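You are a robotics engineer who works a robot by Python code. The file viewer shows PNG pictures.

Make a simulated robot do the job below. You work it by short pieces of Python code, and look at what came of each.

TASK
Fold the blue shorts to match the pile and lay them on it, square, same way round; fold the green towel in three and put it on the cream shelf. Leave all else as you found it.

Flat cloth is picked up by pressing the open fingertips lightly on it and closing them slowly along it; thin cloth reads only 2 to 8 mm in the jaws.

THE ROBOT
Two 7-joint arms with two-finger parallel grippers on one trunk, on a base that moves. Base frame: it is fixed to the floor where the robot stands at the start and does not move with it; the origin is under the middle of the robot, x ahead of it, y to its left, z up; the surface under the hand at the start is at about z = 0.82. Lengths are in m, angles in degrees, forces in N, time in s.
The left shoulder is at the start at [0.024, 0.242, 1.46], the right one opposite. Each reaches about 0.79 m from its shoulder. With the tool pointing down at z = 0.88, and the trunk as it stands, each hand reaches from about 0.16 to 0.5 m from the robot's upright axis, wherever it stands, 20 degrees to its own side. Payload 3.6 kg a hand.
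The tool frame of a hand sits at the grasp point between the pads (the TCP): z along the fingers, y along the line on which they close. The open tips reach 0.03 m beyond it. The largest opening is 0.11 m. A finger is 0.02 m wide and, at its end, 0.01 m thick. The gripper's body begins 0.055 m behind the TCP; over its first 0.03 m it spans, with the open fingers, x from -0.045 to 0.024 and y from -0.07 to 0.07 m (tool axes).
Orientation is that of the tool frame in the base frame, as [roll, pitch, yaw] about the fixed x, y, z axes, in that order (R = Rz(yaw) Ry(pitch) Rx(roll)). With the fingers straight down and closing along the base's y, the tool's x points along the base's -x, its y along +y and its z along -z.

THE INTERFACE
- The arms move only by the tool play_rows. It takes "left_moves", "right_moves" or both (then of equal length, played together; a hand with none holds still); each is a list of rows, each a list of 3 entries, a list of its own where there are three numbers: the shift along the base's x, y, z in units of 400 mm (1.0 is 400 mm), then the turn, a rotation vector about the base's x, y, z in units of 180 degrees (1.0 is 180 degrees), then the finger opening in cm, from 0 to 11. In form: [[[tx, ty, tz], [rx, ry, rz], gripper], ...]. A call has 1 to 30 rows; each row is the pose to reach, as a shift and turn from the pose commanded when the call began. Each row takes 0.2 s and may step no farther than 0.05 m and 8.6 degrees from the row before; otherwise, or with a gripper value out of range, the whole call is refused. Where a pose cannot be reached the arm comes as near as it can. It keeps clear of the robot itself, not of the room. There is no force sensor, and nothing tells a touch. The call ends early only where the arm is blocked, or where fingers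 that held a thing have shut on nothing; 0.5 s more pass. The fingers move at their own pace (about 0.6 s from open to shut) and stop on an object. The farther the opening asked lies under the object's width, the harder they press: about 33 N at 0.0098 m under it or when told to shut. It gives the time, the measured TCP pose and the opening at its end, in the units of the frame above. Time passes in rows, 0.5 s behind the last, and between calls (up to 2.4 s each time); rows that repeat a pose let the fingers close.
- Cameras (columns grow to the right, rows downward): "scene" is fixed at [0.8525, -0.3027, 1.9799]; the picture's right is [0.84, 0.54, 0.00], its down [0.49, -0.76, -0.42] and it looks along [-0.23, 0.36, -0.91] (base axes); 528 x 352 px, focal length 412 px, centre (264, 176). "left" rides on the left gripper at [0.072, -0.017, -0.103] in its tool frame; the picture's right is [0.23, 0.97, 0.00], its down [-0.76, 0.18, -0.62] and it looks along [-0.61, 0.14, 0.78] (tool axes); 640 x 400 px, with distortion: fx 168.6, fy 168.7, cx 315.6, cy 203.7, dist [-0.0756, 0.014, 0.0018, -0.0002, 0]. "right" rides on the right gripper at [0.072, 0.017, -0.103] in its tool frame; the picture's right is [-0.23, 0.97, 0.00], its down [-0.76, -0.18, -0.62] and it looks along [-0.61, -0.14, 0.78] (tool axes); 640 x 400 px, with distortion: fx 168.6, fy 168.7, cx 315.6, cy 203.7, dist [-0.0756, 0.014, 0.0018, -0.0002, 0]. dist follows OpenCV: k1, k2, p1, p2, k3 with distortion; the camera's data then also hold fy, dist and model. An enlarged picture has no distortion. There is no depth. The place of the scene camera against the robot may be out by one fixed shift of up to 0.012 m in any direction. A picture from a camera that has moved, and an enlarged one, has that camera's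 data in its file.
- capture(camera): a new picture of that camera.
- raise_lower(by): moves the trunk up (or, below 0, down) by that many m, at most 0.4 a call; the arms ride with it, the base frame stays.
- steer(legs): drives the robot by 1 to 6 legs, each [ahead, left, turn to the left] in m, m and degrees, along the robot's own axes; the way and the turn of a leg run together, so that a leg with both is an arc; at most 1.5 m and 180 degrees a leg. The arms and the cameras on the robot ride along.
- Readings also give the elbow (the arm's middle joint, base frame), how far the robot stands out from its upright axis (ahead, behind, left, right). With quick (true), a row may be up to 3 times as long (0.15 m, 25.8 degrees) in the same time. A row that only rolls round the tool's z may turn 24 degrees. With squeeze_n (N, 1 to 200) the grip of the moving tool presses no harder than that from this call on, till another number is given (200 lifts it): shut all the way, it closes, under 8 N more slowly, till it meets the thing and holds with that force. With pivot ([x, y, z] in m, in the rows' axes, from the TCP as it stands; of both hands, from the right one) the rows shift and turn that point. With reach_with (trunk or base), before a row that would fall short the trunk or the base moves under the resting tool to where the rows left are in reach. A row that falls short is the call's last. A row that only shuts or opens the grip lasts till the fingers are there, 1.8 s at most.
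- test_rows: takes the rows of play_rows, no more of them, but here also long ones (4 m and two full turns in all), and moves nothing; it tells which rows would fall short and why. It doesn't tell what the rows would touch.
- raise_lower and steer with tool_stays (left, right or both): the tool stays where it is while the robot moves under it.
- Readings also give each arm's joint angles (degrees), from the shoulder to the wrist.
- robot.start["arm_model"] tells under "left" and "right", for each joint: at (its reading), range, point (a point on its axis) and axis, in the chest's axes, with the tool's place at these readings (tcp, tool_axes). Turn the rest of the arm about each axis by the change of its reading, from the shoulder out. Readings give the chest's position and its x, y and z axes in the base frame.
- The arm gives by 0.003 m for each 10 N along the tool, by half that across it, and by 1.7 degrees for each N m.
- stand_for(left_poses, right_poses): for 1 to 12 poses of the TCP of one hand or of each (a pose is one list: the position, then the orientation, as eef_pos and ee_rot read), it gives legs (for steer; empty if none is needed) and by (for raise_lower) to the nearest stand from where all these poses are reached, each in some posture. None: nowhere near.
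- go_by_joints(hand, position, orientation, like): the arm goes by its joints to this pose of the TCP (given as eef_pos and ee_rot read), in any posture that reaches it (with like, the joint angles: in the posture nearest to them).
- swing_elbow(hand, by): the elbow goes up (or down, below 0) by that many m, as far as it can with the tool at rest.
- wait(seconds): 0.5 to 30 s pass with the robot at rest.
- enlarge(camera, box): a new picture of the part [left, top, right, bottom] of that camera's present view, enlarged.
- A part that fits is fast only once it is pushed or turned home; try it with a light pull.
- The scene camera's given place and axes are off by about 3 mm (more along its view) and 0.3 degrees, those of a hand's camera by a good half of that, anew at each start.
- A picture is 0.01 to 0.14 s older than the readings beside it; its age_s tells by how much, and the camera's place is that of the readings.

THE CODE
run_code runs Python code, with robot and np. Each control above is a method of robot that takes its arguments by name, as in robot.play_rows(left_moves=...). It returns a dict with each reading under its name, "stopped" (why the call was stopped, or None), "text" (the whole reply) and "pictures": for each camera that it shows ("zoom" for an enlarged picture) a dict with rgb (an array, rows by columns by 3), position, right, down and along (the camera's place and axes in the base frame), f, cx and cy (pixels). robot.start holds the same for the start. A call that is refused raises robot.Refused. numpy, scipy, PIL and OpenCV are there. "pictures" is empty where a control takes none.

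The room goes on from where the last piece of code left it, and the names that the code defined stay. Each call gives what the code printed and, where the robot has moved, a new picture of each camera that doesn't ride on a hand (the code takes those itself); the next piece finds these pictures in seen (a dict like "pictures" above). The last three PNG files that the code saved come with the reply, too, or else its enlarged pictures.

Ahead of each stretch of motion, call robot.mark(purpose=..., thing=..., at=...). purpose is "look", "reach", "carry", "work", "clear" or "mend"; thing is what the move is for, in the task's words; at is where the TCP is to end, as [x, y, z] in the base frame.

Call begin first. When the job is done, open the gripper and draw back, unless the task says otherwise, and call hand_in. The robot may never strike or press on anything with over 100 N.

Request:
begin()

```text
The code runs in /workdir/runs/start0.
time: 0.0
left_eef_pos: [0.5277, 0.0994, 1.4497]
left_ee_rot: [-179.8, 0.2, -177.6]
left_opening: 0.1099
left_joint angles: [110.4, 13.2, -90.2, 58.5, 151.4, -129.9, 96.3]
left_elbow: [0.316, 0.2849, 1.565]
right_eef_pos: [0.5045, -0.1056, 1.507]
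right_ee_rot: [180.0, -0.2, -178.1]
right_opening: 0.1099
right_joint angles: [119.2, 13.5, -94.9, 58.1, 163.6, -135.0, 95.2]
right_elbow: [0.2969, -0.2859, 1.6071]
trunk travel left (down, up): [-0.574, 0.189]
robot x, y, heading: [0.0023, -0.0006, 0.2]
stands out: [0.58, 0.3, 0.35, 0.36]
chest position: [0.0045, 0.0, 1.4604]
chest axes: [[0.9999, 0.0, -0.0111], [0.0, 1.0, 0.0], [0.0111, 0.0, 0.9999]]
at 0 s; pictures: scene
```

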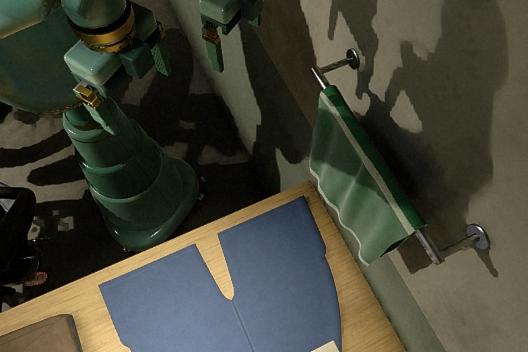

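```python
from PIL import Image
import json
print(robot.start.keys())
for k,v in robot.start.items():
    if k not in('pictures','text'): print(k,v)
def save(p,name,scale=1):
    im=Image.fromarray(p['rgb'])
    if scale!=1: im=im.resize((int(im.width*scale),int(im.height*scale)),Image.LANCZOS)
    im.save(name)
P={}
for c in ['left','right','scene']:
    r=robot.capture(camera=c)
    p=r['pictures'][c]; P[c]=p
    print({k:v for k,v in p.items() if k!='rgb'})
    save(p,c+'.png',2)
```

```text
dict_keys(['stopped', 'text', 'time', 'left_eef_pos', 'left_ee_rot', 'left_opening', 'left_joint angles', 'left_elbow', 'right_eef_pos', 'right_ee_rot', 'right_opening', 'right_joint angles', 'right_elbow', 'trunk travel left (down, up)', 'robot x, y, heading', 'stands out', 'chest position', 'chest axes', 'pictures', 'arm_model'])
stopped None
time 0.0
left_eef_pos [0.5277, 0.0994, 1.4497]
left_ee_rot [-179.8, 0.2, -177.6]
left_opening 0.1099
left_joint angles [110.4, 13.2, -90.2, 58.5, 151.4, -129.9, 96.3]
left_elbow [0.316, 0.2849, 1.565]
right_eef_pos [0.5045, -0.1056, 1.507]
right_ee_rot [180.0, -0.2, -178.1]
right_opening 0.1099
right_joint angles [119.2, 13.5, -94.9, 58.1, 163.6, -135.0, 95.2]
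right_elbow [0.2969, -0.2859, 1.6071]
trunk travel left (down, up) [-0.574, 0.189]
robot x, y, heading [0.0023, -0.0006, 0.2]
stands out [0.58, 0.3, 0.35, 0.36]
chest position [0.0045, 0.0, 1.4604]
chest axes [[0.9999, 0.0, -0.0111], [0.0, 1.0, 0.0], [0.0111, 0.0, 0.9999]]
arm_model {'left': {'at': [110.38, 13.19, -90.16, 58.52, 151.36, -129.89, 96.32], 'range': [[-66.0, 170.0], [-23.0, 147.0], [-147.0, 147.0], [2.0, 144.0], [-164.0, 164.0], [-164.0, 164.0], [-172.0, 172.0]], 'point': [[0.0193, 0.1737, 0.0003], [0.0193, 0.2417, 0.0003], [0.1047, 0.2631, 0.032], [0.3102, 0.2845, 0.1084], [0.3904, 0.2395, 0.1381], [0.5196, 0.1002, 0.1857], [0.5204, 0.1, 0.1307]], 'axis': [[0.0, -1.0, 0.0], [-0.3487, 0.0, 0.9372], [-0.9125, -0.2283, -0.3395], [0.3481, 0.0028, -0.9374], [-0.6598, 0.7111, -0.2429], [-0.871, 0.0618, 0.4874], [-0.0144, 0.0038, 0.9999]], 'slides': [False, False, False, False, False, False, False], 'tcp': [0.5224, 0.0995, -0.0043], 'tool_axes': [[-0.9991, -0.041, -0.0142], [-0.0409, 0.9992, -0.0044], [0.0144, -0.0038, -0.9999]]}, 'right': {'at': [119.25, 13.47, -94.93, 58.06, 163.58, -135.01, 95.19], 'range': [[-66.0, 170.0], [-23.0, 147.0], [-147.0, 147.0], [2.0, 144.0], [-164.0, 164.0], [-164.0, 164.0], [-172.0, 172.0]], 'point': [[0.0193, -0.1737, 0.0003], [0.0193, -0.2417, 0.0003], [0.0987, -0.2635, 0.0448], [0.291, -0.2861, 0.1498], [0.3687, -0.2424, 0.1871], [0.4973, -0.1056, 0.2428], [0.4977, -0.1056, 0.1878]], 'axis': [[0.0, -1.0, 0.0], [0.489, 0.0, -0.8723], [0.8483, -0.233, 0.4755], [-0.4697, 0.0835, 0.8788], [0.6562, 0.6989, 0.2844], [0.8629, 0.1064, -0.494], [0.0073, -0.0008, -1.0]], 'slides': [False, False, False, False, False, False, False], 'tcp': [0.4986, -0.1057, 0.0528], 'tool_axes': [[-0.9994, -0.033, -0.0072], [-0.033, 0.9995, -0.0011], [0.0073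, -0.0008, -1.0]]}}
{'position': array([0.4554, 0.0798, 1.5523]), 'right': array([-0.2674,  0.9636, -0.0049]), 'down': array([0.7523, 0.2119, 0.6239]), 'along': array([ 0.6021,  0.1632, -0.7816]), 'f': 168.6, 'cx': 315.6, 'cy': 203.7, 'fy': 168.7, 'dist': array([-0.0756,  0.014 ,  0.0018, -0.0002,  0.    ]), 'model': 'radial', 'age_s': 0.03}
{'position': array([ 0.4321, -0.0915,  1.6112]), 'right': array([ 0.1945,  0.9809, -0.0025]), 'down': array([ 0.7703, -0.1511,  0.6194]), 'along': array([ 0.6073, -0.1225, -0.785 ]), 'f': 168.6, 'cx': 315.6, 'cy': 203.7, 'fy': 168.7, 'dist': array([-0.0756,  0.014 ,  0.0018, -0.0002,  0.    ]), 'model': 'radial', 'age_s': 0.039}
{'position': array([ 0.8525, -0.3027,  1.9799]), 'right': array([0.8386, 0.5448, 0.    ]), 'down': array([ 0.4931, -0.7591, -0.425 ]), 'along': array([-0.2315,  0.3564, -0.9052]), 'f': 411.5, 'cx': 264.0, 'cy': 176.0, 'age_s': 0.039}
at 0 s; pictures: left.png, right.png, scene.png
```

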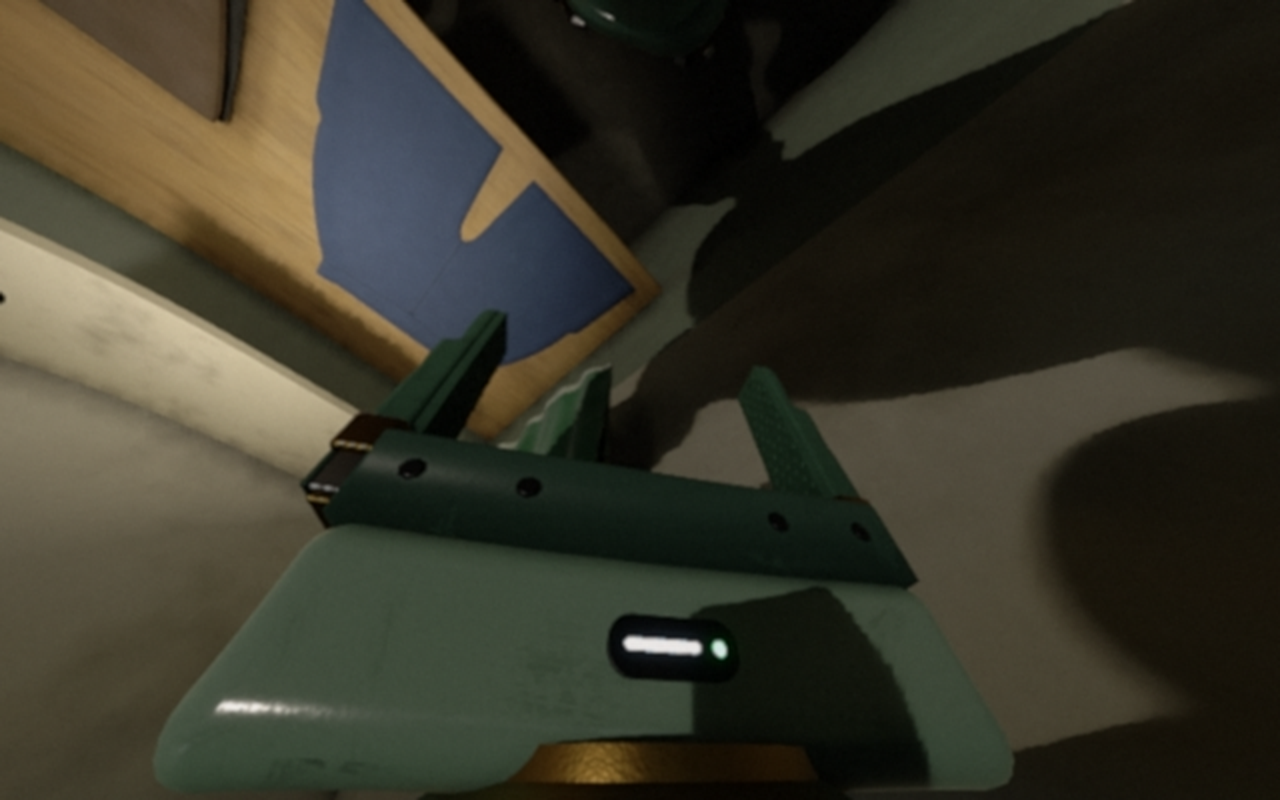

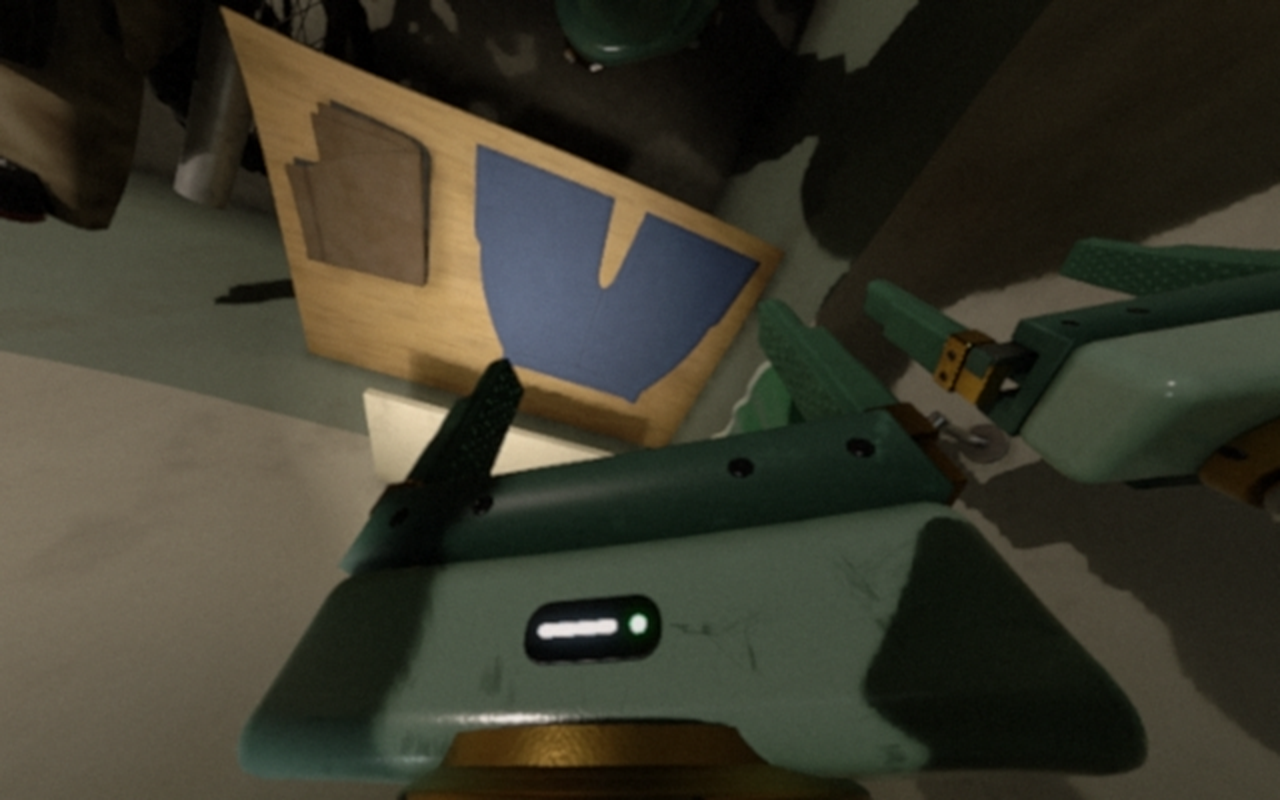

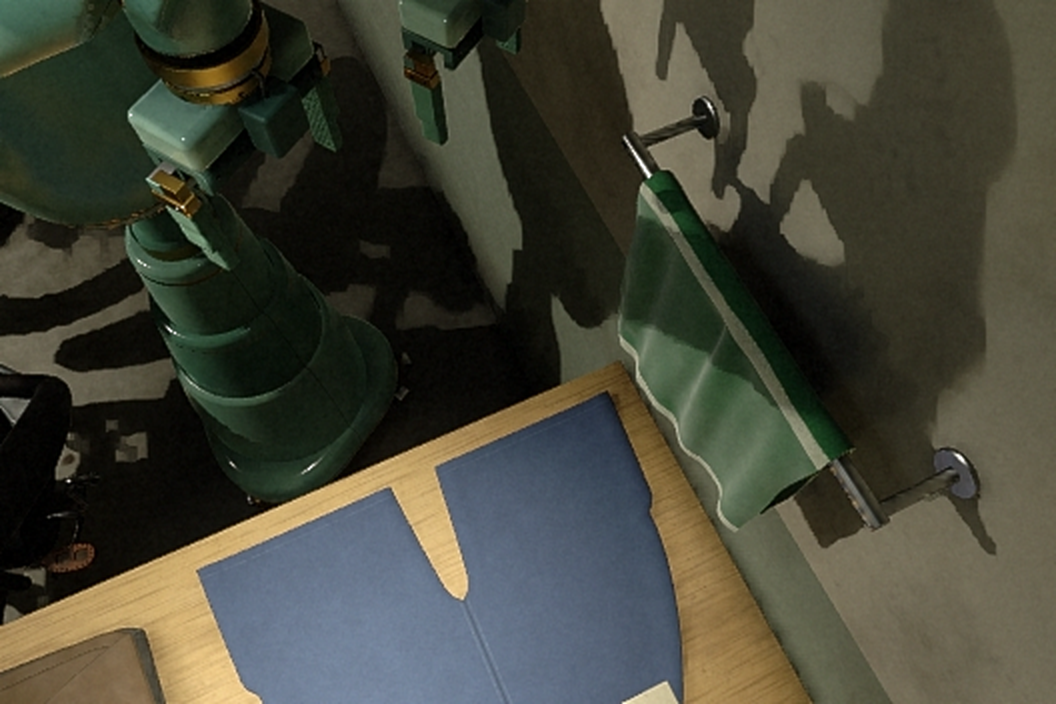

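```python
import cv2
from PIL import ImageDraw
from scipy.spatial.transform import Rotation as Rot
def proj(p,X):
    X=np.asarray(X,float); d=X-p['position']
    x=d@p['right']; y=d@p['down']; z=d@p['along']
    z=np.where(z<1e-3,np.nan,z)
    x=x/z; y=y/z
    if 'dist' in p and p.get('dist') is not None:
        k1,k2,p1,p2,k3=p['dist']; r2=x*x+y*y
        s=1+k1*r2+k2*r2**2+k3*r2**3
        bad=r2>7
        x,y=x*s+2*p1*x*y+p2*(r2+2*x*x), y*s+p1*(r2+2*y*y)+2*p2*x*y
        x=np.where(bad,np.nan,x)
    return np.stack([p['f']*x+p['cx'],p.get('fy',p['f'])*y+p['cy']],-1)
def ray(p,u,v):
    x=(u-p['cx'])/p['f']; y=(v-p['cy'])/p.get('fy',p['f'])
    if 'dist' in p and p.get('dist') is not None:
        k1,k2,p1,p2,k3=p['dist']; xd,yd=x,y
        for i in range(100):
            r2=x*x+y*y; s=1+k1*r2+k2*r2**2+k3*r2**3
            x=(xd-2*p1*x*y-p2*(r2+2*x*x))/s; y=(yd-p1*(r2+2*y*y)-2*p2*x*y)/s
    d=x*p['right']+y*p['down']+p['along']
    return d/np.linalg.norm(d)
def hit(p,u,v,z):
    d=ray(p,u,v); return p['position']+d*(z-p['position'][2])/d[2]
def tri(*obs):
    A=np.zeros((3,3));b=np.zeros(3)
    for p,u,v in obs:
        d=ray(p,u,v); M=np.eye(3)-np.outer(d,d); A+=M; b+=M@p['position']
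    X=np.linalg.solve(A,b)
    return X,[float(np.linalg.norm(np.cross(X-p['position'],ray(p,u,v)))) for p,u,v in obs]
def ortho(p,z,xr=(0.2,1.1),yr=(-1.0,0.5),res=0.00125,grid=0.1,name=None,gain=1.0):
    # up = +x, left = +y
    xs=np.arange(xr[1],xr[0],-res); ys=np.arange(yr[1],yr[0],-res)
    Xg,Yg=np.meshgrid(xs,ys,indexing='ij')
    uv=proj(p,np.stack([Xg,Yg,np.full_like(Xg,z)],-1))
    uv=np.nan_to_num(uv,nan=-10).astype(np.float32)
    im=cv2.remap(p['rgb'],uv[...,0]-0.0,uv[...,1]-0.0,cv2.INTER_CUBIC)
    im=np.clip(im.astype(float)*gain,0,255).astype(np.uint8)
    I=Image.fromarray(im)
    if grid:
        D=ImageDraw.Draw(I,'RGBA')
        for x in np.arange(np.ceil(xr[0]/grid)*grid,xr[1],grid):
            r=(xr[1]-x)/res; D.line([(0,r),(I.width,r)],fill=(255,255,255,60)); D.text((2,r),f'{x:.2f}',fill=(255,255,0))
        for y in np.arange(np.ceil(yr[0]/grid)*grid,yr[1],grid):
            c=(yr[1]-y)/res; D.line([(c,0),(c,I.height)],fill=(255,255,255,60)); D.text((c+2,2),f'{y:.2f}',fill=(255,255,0))
    if name: I.save(name)
    return I
for c in P: ortho(P[c],0.82,name='o_'+c+'.png')
```

```text
at 0 s; pictures: o_left.png, o_right.png, o_scene.png
```

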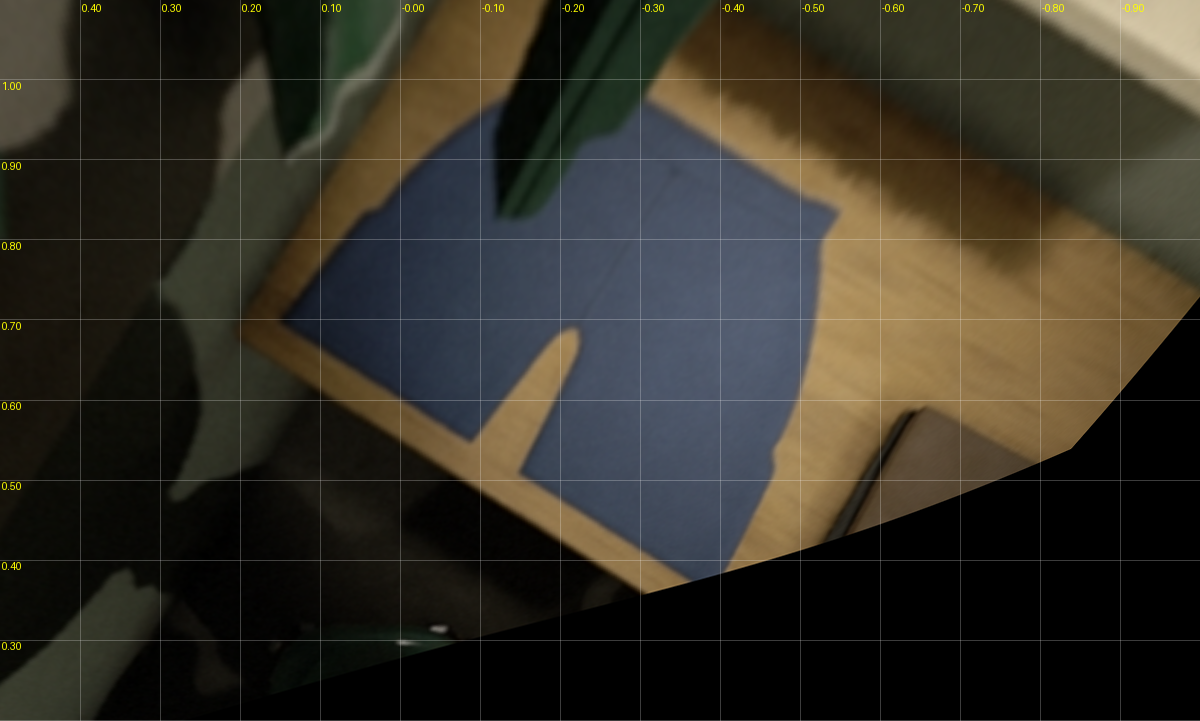

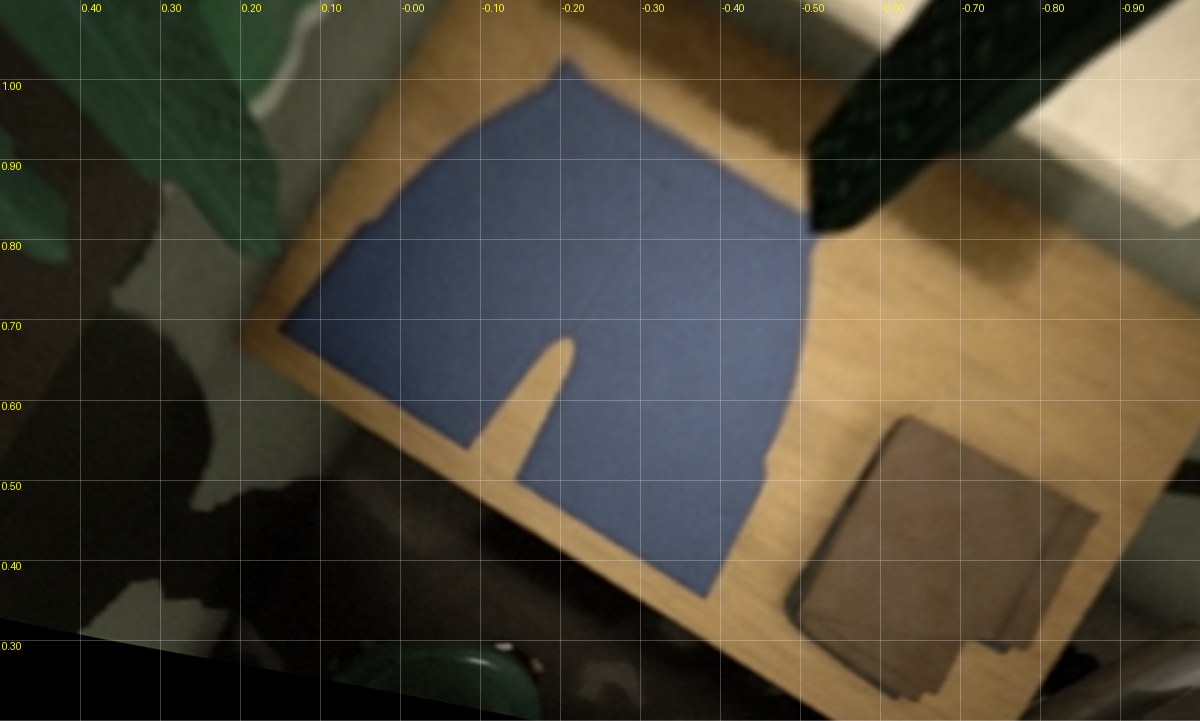

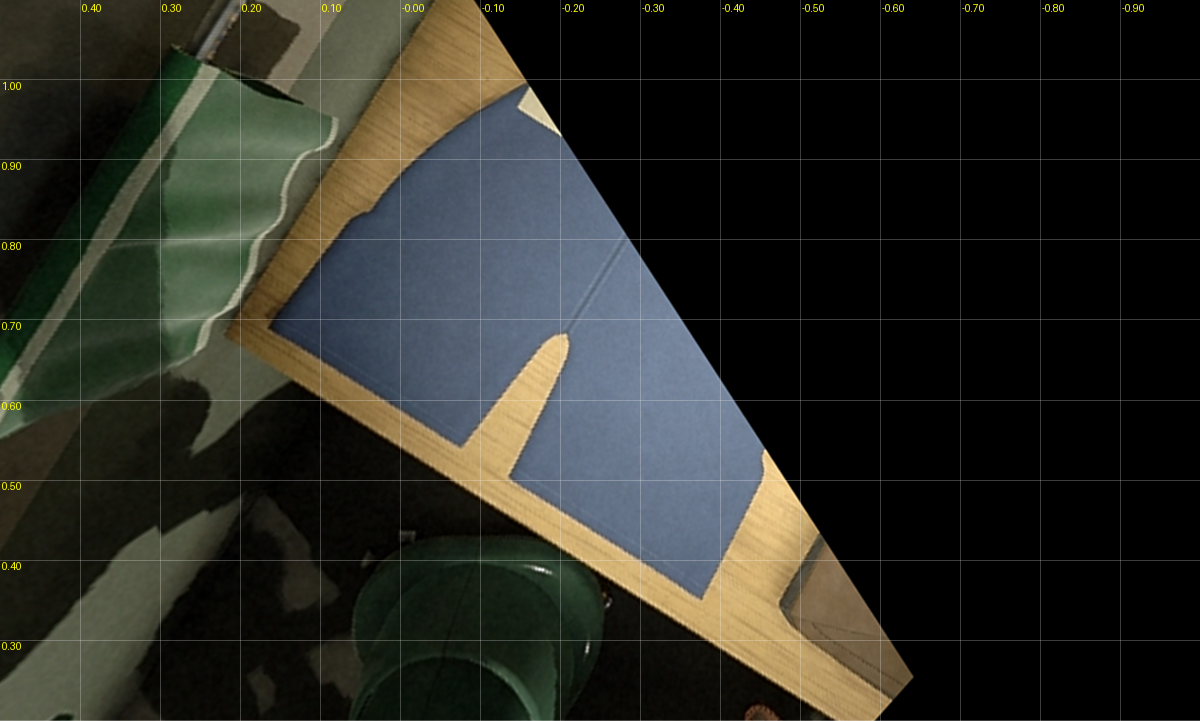

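```python
def zoom(cam,box,name=None):
    r=robot.enlarge(camera=cam,box=box); p=r['pictures']['zoom']
    if name: save(p,name)
    return p
Z={}
Z['pile']=zoom('right',[130,35,240,155],'z_pile.png')
print({k:v for k,v in Z['pile'].items() if k!='rgb'},Z['pile']['rgb'].shape)
Z['shorts']=zoom('right',[225,60,395,215],'z_shorts.png')
Z['pile_s']=zoom('scene',[0,290,100,352],'z_pile_s.png')
```

```text
{'position': array([ 0.4321, -0.0915,  1.6112]), 'right': array([ 0.1945,  0.9809, -0.0025]), 'down': array([ 0.7703, -0.1511,  0.6194]), 'along': array([ 0.6073, -0.1225, -0.785 ]), 'f': 479.2, 'cx': 724.5, 'cy': 538.4, 'age_s': 0.039} (397, 640, 3)
at 0 s; pictures: z_pile.png, z_shorts.png, z_pile_s.png
```

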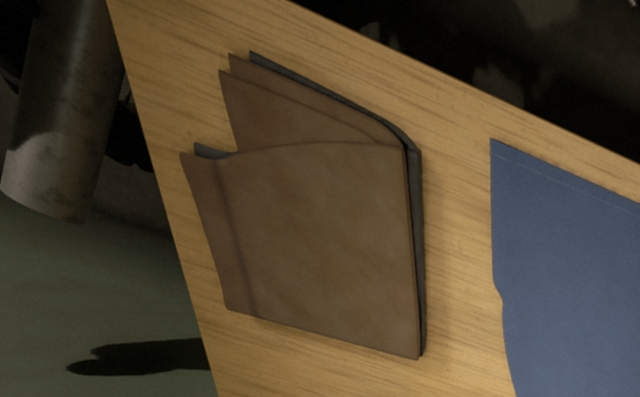

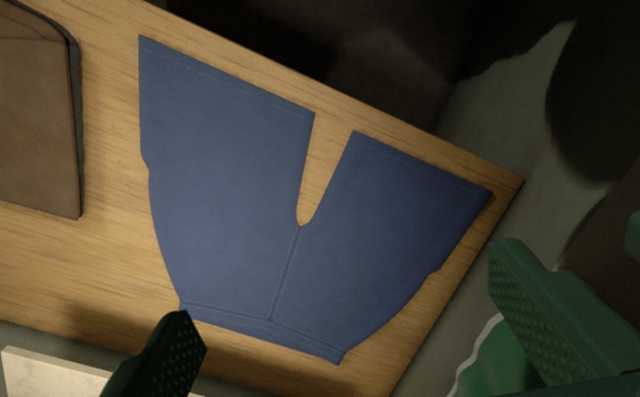

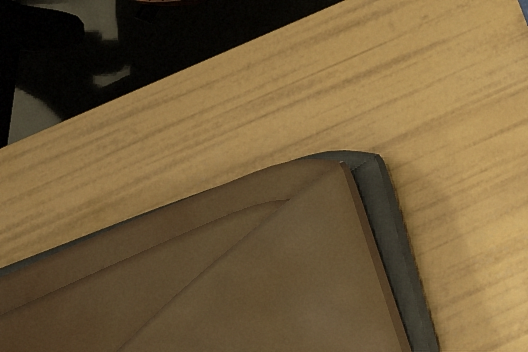

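```python
TH=np.radians(-31.8)
A_=np.array([np.cos(TH),np.sin(TH),0]); B_=np.array([-np.sin(TH),np.cos(TH),0]); Z_=np.array([0,0,1.])
RT=np.stack([A_,B_,Z_],1)
def W(t): return np.asarray(t,float)@RT.T
def T(w): return np.asarray(w,float)@RT
def orthoT(p,z,ar=(0.35,1.1),br=(-0.65,0.65),res=0.00125,grid=0.05,name=None,gain=1.0,pts=None):
    xs=np.arange(ar[1],ar[0],-res); ys=np.arange(br[1],br[0],-res)
    Xg,Yg=np.meshgrid(xs,ys,indexing='ij')
    uv=proj(p,W(np.stack([Xg,Yg,np.full_like(Xg,z)],-1)))
    uv=np.nan_to_num(uv,nan=-10).astype(np.float32)
    im=cv2.remap(p['rgb'],uv[...,0]-0.5,uv[...,1]-0.5,cv2.INTER_CUBIC)
    im=np.clip(im.astype(float)*gain,0,255).astype(np.uint8)
    I=Image.fromarray(im)
    D=ImageDraw.Draw(I,'RGBA')
    if grid:
        for x in np.arange(np.ceil(ar[0]/grid)*grid,ar[1],grid):
            r=(ar[1]-x)/res; D.line([(0,r),(I.width,r)],fill=(255,255,255,45)); D.text((2,r),f'{x:.2f}',fill=(255,255,0))
        for y in np.arange(np.ceil(br[0]/grid)*grid,br[1],grid):
            c=(br[1]-y)/res; D.line([(c,0),(c,I.height)],fill=(255,255,255,45)); D.text((c+2,2),f'{y:.2f}',fill=(255,255,0))
    if pts is not None:
        for q in pts:
            r=(ar[1]-q[0])/res;c=(br[1]-q[1])/res; D.ellipse([c-3,r-3,c+3,r+3],outline=(255,0,0,255))
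    if name: I.save(name)
    return I
orthoT(Z['pile'],0.84,ar=(0.4,0.95),br=(-0.6,0.0),res=0.0006,name='a.png',gain=1.8)
orthoT(Z['shorts'],0.82,ar=(0.4,1.1),br=(-0.25,0.6),res=0.0008,name='b.png',gain=1.5)
orthoT(P['scene'],0.82,ar=(0.4,1.1),br=(-0.25,0.6),res=0.0008,name='c.png',gain=1.2)
```

```text
at 0 s; pictures: a.png, b.png, c.png
```

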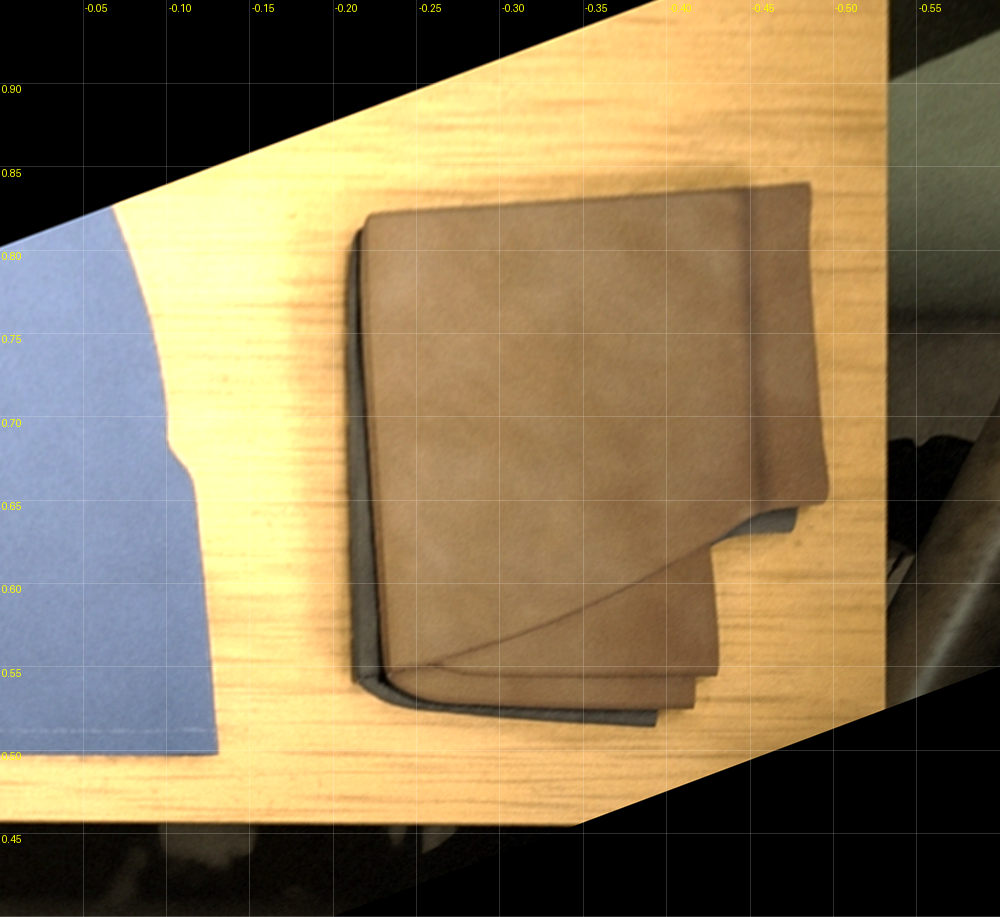

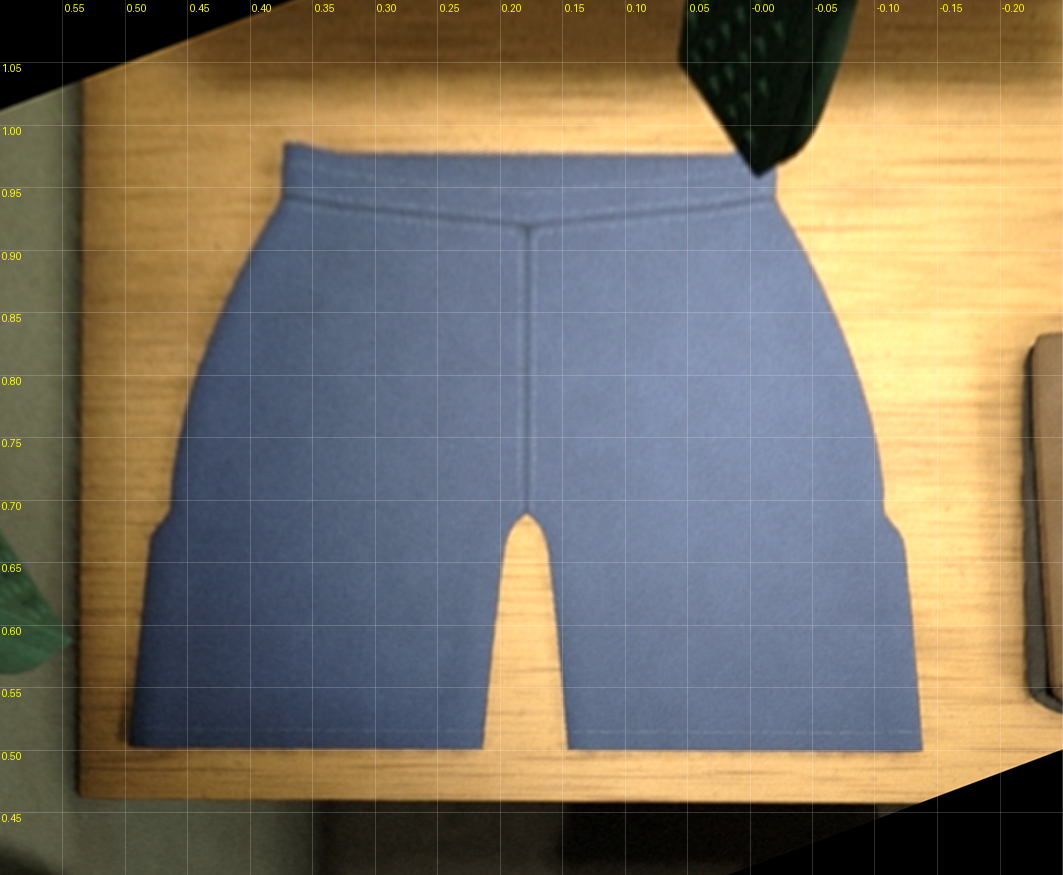

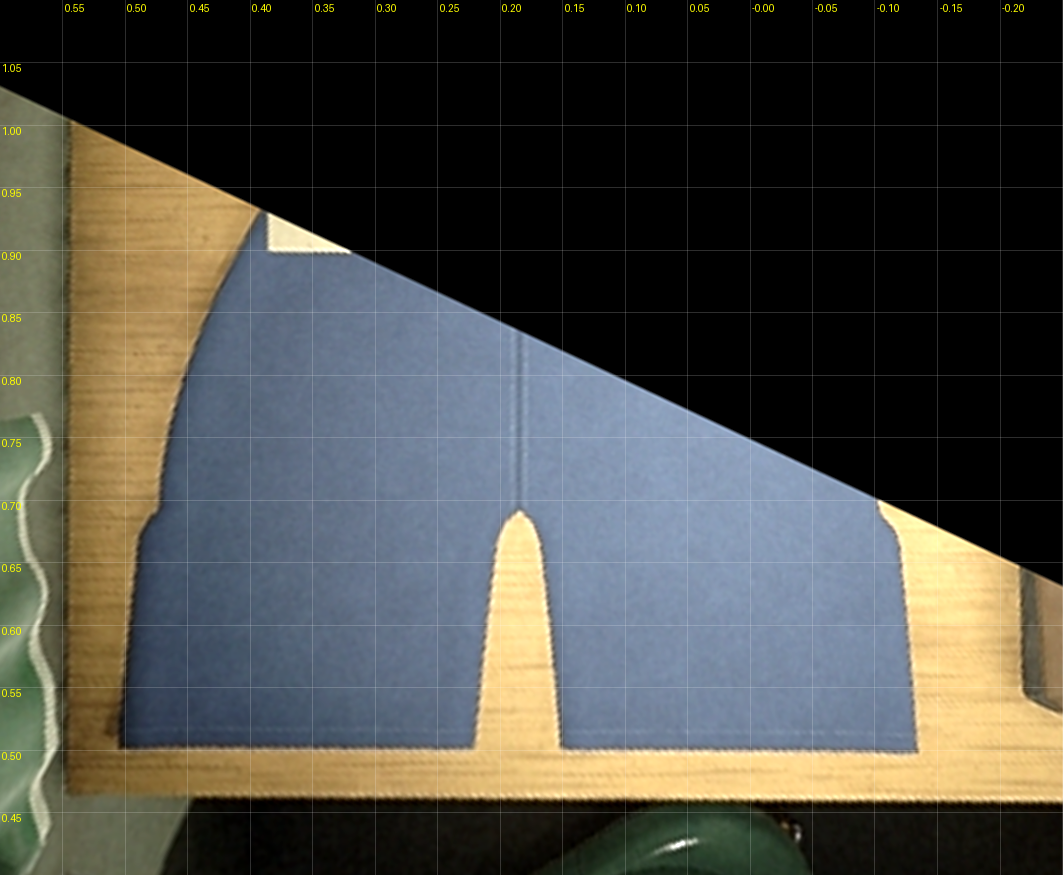

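```python
Z['towel_s']=zoom('scene',[280,30,510,280],'z1.png')
Z['shelf_l']=zoom('left',[0,80,260,260],'z2.png')
Z['shelf_r']=zoom('right',[140,150,420,260],'z3.png')
```

```text
at 0 s; pictures: z1.png, z2.png, z3.png
```

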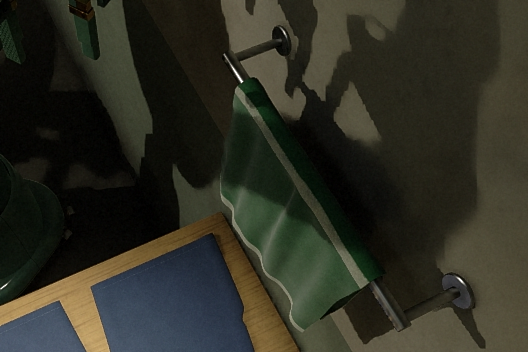

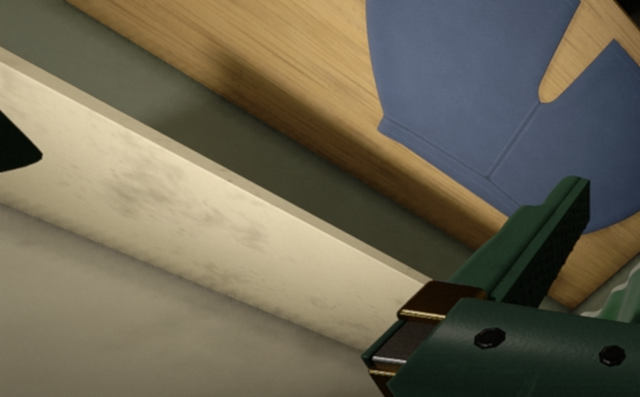

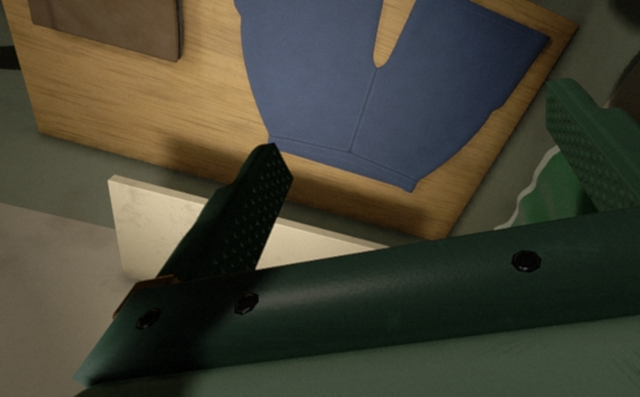

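```python
Z['towel_l']=zoom('left',[220,130,350,240],'z1.png')
Z['towel_r']=zoom('right',[330,150,520,250],'z2.png')
Z['table_r']=zoom('right',[60,0,420,240],'z3.png')
```

```text
at 0 s; pictures: z1.png, z2.png, z3.png
```

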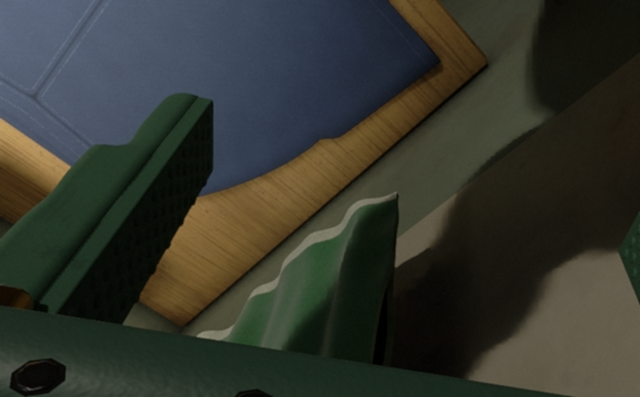

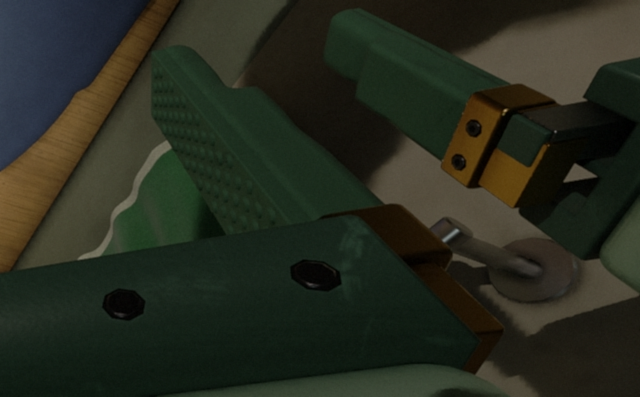

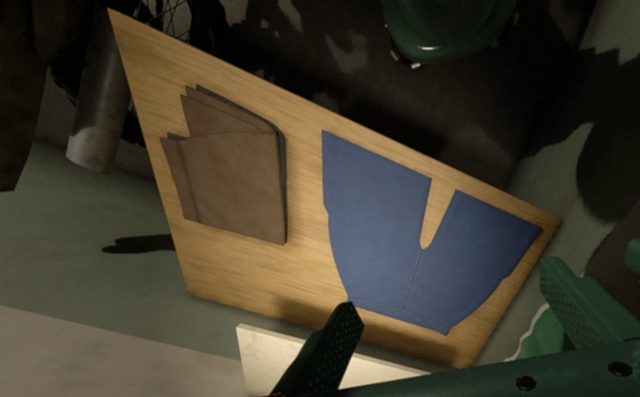

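```python
np.set_printoptions(precision=4,suppress=True)
S=P['scene']
def tt(name,*obs):
    X,e=tri(*obs); print(name,'T',T(X),'err',np.round(e,4)); return T(X)
tt('table corner',(S,618/2,362/2),(Z['towel_l'],488,64),(Z['shorts'],525,179))
tt('crotch',(S,462/2,599/2),(Z['shelf_l'],543,102),(Z['shorts'],303,227))
tt('hem L',(S,608/2,391/2),(Z['towel_l'],442,64),(Z['shorts'],492,193))
tt('rail near end',(Z['towel_s'],227,56),(Z['towel_r'],447,228))
tt('rail mount near',(Z['towel_s'],283,41),(Z['towel_r'],535,268))
tt('towel near-low',(Z['towel_s'],221,192),(Z['towel_l'],396,194))
for nm,u,v in [('far L',445,237),('far R',41,132)]:
    print(nm,T(hit(Z['shelf_r'],u,v,0.82)))
print('near R',T(hit(Z['table_r'],107,9,0.82)))
print('far L left cam',T(hit(Z['towel_l'],184,328,0.82)))
# shelf front top edge: rays
for z in [1.0,1.1,1.15,1.2,1.25,1.3]:
    print(z,'scene corner',T(hit(S,668/2,682/2,z)),'R corner',T(hit(Z['shelf_r'],108,180,z)),'R edge',T(hit(Z['shelf_r'],360,246,z)),'L edge',T(hit(Z['shelf_l'],0,60,z)),T(hit(Z['shelf_l'],420,284,z)),'Lback',T(hit(Z['shelf_l'],0,203,z)),T(hit(Z['shelf_l'],360,360,z)),'Rback',T(hit(Z['shelf_r'],123,275,z)))
print(T(S['position']),T(P['left']['position']),T(P['right']['position']))
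```

```text
table corner T [0.4671 0.5404 0.8218] err [0.0016 0.0048 0.0055]
crotch T [0.6904 0.1839 0.8282] err [0.0009 0.0032 0.0039]
hem L T [0.5073 0.499  0.8289] err [0.0047 0.0053 0.0081]
rail near end T [0.4884 0.4753 1.3941] err [0.0052 0.0052]
rail mount near T [0.494  0.5554 1.3911] err [0.0035 0.0035]
towel near-low T [0.5444 0.4726 1.1285] err [0.0037 0.0037]
far L [1.1085 0.5295 0.82  ]
far R [ 1.1303 -0.546   0.82  ]
near R [ 0.4585 -0.5493  0.82  ]
far L left cam [1.1547 0.5423 0.82  ]
1.0 scene corner [0.8989 0.3563 1.    ] R corner [ 1.0478 -0.2832  1.    ] R edge [1.0515 0.2632 1.    ] L edge [ 1.1241 -0.3319  1.    ] [1.1321 0.2171 1.    ] Lback [ 1.4893 -0.3698  1.    ] [1.5358 0.2046 1.    ] Rback [ 1.3753 -0.2865  1.    ]
1.1 scene corner [0.8974 0.3395 1.1   ] R corner [ 0.9444 -0.2123  1.1   ] R edge [0.9474 0.2447 1.1   ] L edge [ 0.983  -0.2161  1.1   ] [0.9896 0.2335 1.1   ] Lback [ 1.2821 -0.2471  1.1   ] [1.3202 0.2233 1.1   ] Rback [ 1.2183 -0.2151  1.1   ]
1.15 scene corner [0.8966 0.3311 1.15  ] R corner [ 0.8926 -0.1769  1.15  ] R edge [0.8954 0.2354 1.15  ] L edge [ 0.9125 -0.1582  1.15  ] [0.9183 0.2417 1.15  ] Lback [ 1.1785 -0.1858  1.15  ] [1.2124 0.2326 1.15  ] Rback [ 1.1398 -0.1794  1.15  ]
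1.2 scene corner [0.8958 0.3227 1.2   ] R corner [ 0.8409 -0.1415  1.2   ] R edge [0.8434 0.2262 1.2   ] L edge [ 0.842  -0.1003  1.2   ] [0.8471 0.2499 1.2   ] Lback [ 1.0749 -0.1244  1.2   ] [1.1046 0.242  1.2   ] Rback [ 1.0612 -0.1437  1.2   ]
1.25 scene corner [0.8951 0.3144 1.25  ] R corner [ 0.7892 -0.106   1.25  ] R edge [0.7913 0.2169 1.25  ] L edge [ 0.7714 -0.0423  1.25  ] [0.7758 0.2582 1.25  ] Lback [ 0.9713 -0.0631  1.25  ] [0.9968 0.2513 1.25  ] Rback [ 0.9827 -0.108   1.25  ]
1.3 scene corner [0.8943 0.306  1.3   ] R corner [ 0.7374 -0.0706  1.3   ] R edge [0.7393 0.2076 1.3   ] L edge [0.7009 0.0156 1.3   ] [0.7046 0.2664 1.3   ] Lback [ 0.8677 -0.0017  1.3   ] [0.889  0.2607 1.3   ] Rback [ 0.9042 -0.0723  1.3   ]
[0.884  0.192  1.9799] [0.345  0.3078 1.5523] [0.4155 0.1499 1.6112]
at 0 s; pictures: none, as the robot has not moved
```

```python
orthoT(P['scene'],0.05,ar=(-1.0,0.6),br=(-1.0,0.8),res=0.002,grid=0.1,name='a.png',gain=2.5)
Z['floor_r']=zoom('right',[0,0,260,130])
im=np.clip((Z['floor_r']['rgb']/255.)**0.55*255*1.1,0,255).astype(np.uint8); Image.fromarray(im).resize((1280,794),Image.LANCZOS).save('b.png')
Z['bike']=zoom('scene',[0,100,220,320])
im=np.clip((Z['bike']['rgb']/255.)**0.55*255*1.1,0,255).astype(np.uint8); Image.fromarray(im).resize((1056,704),Image.LANCZOS).save('c.png')
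```

```text
at 0 s; pictures: a.png, b.png, c.png
```

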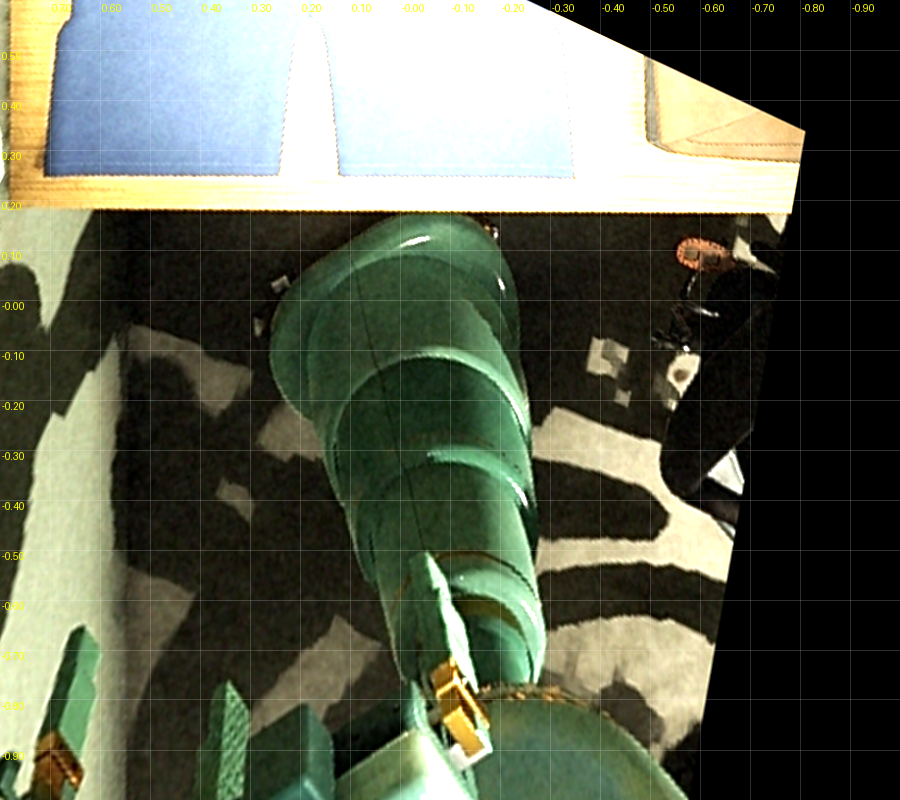

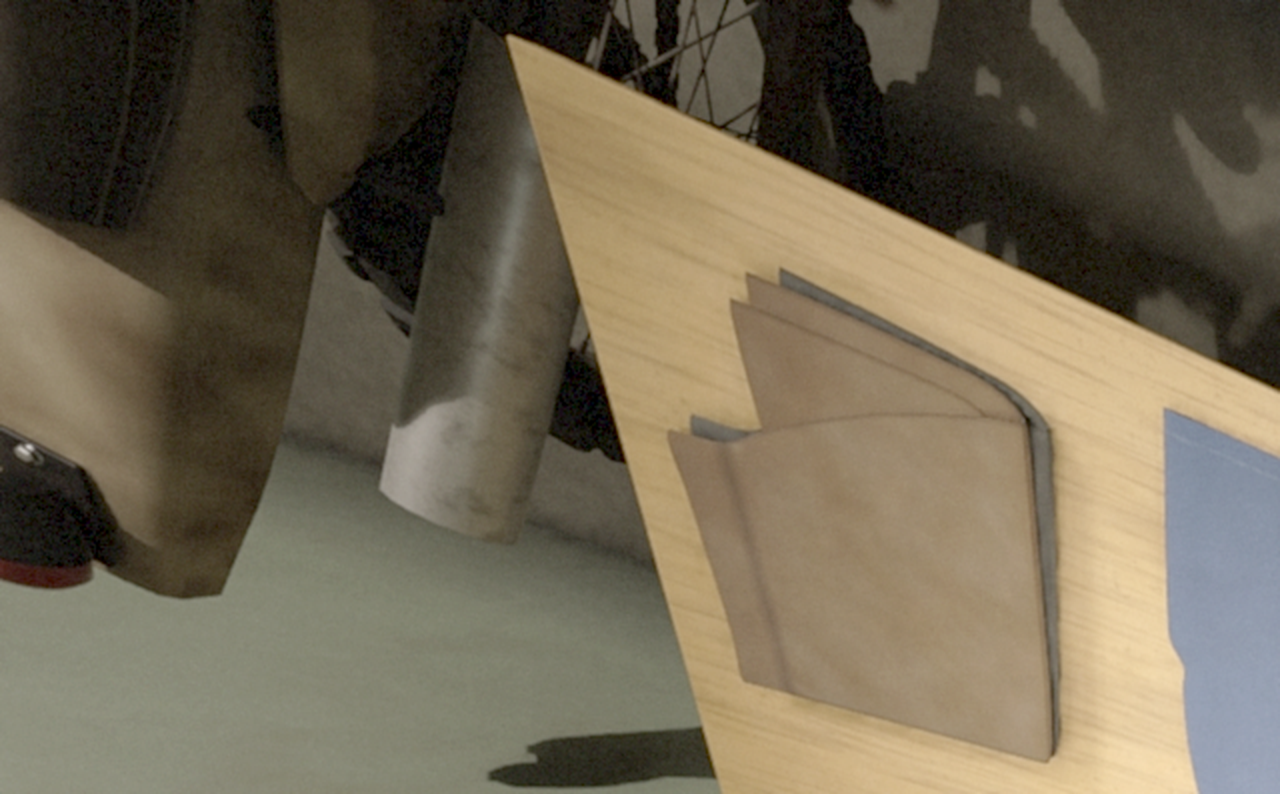

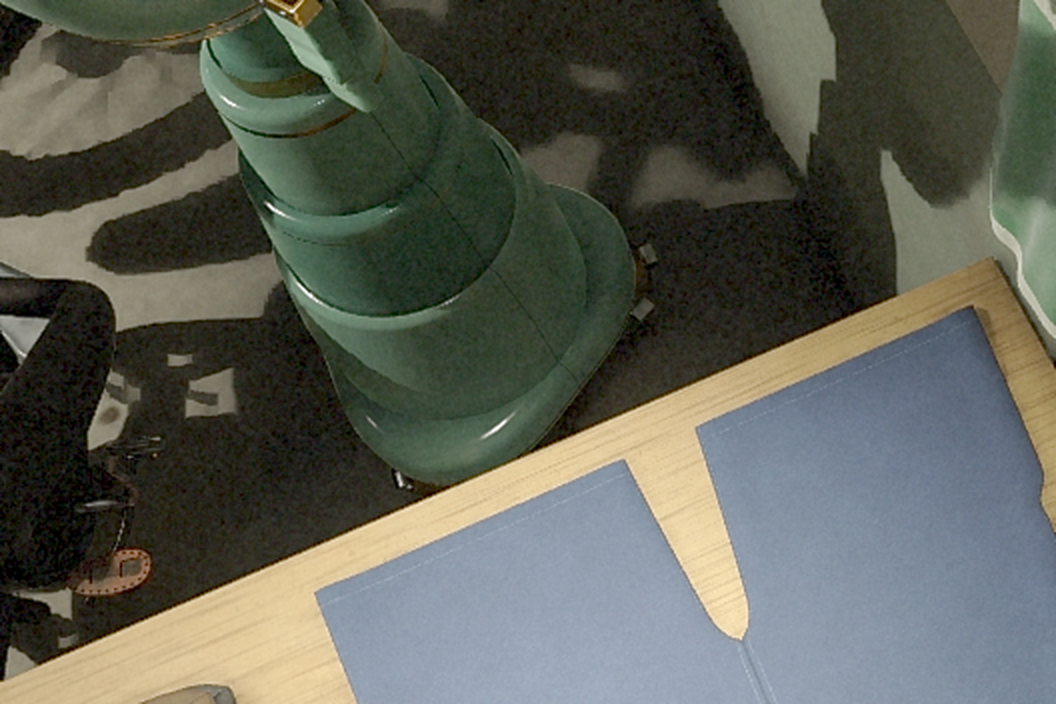

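```python
def bright(p,name,g=0.6,s=2):
    im=np.clip((p['rgb']/255.)**g*255*1.05,0,255).astype(np.uint8); I=Image.fromarray(im); I.resize((int(I.width*s),int(I.height*s)),Image.LANCZOS).save(name)
Z['tw_far']=zoom('scene',[345,190,465,275]); bright(Z['tw_far'],'a.png')
Z['tw_near']=zoom('scene',[280,55,400,185]); bright(Z['tw_near'],'b.png')
Z['tw_l']=zoom('left',[240,170,340,235]); bright(Z['tw_l'],'c.png')
```

```text
at 0 s; pictures: a.png, b.png, c.png
```

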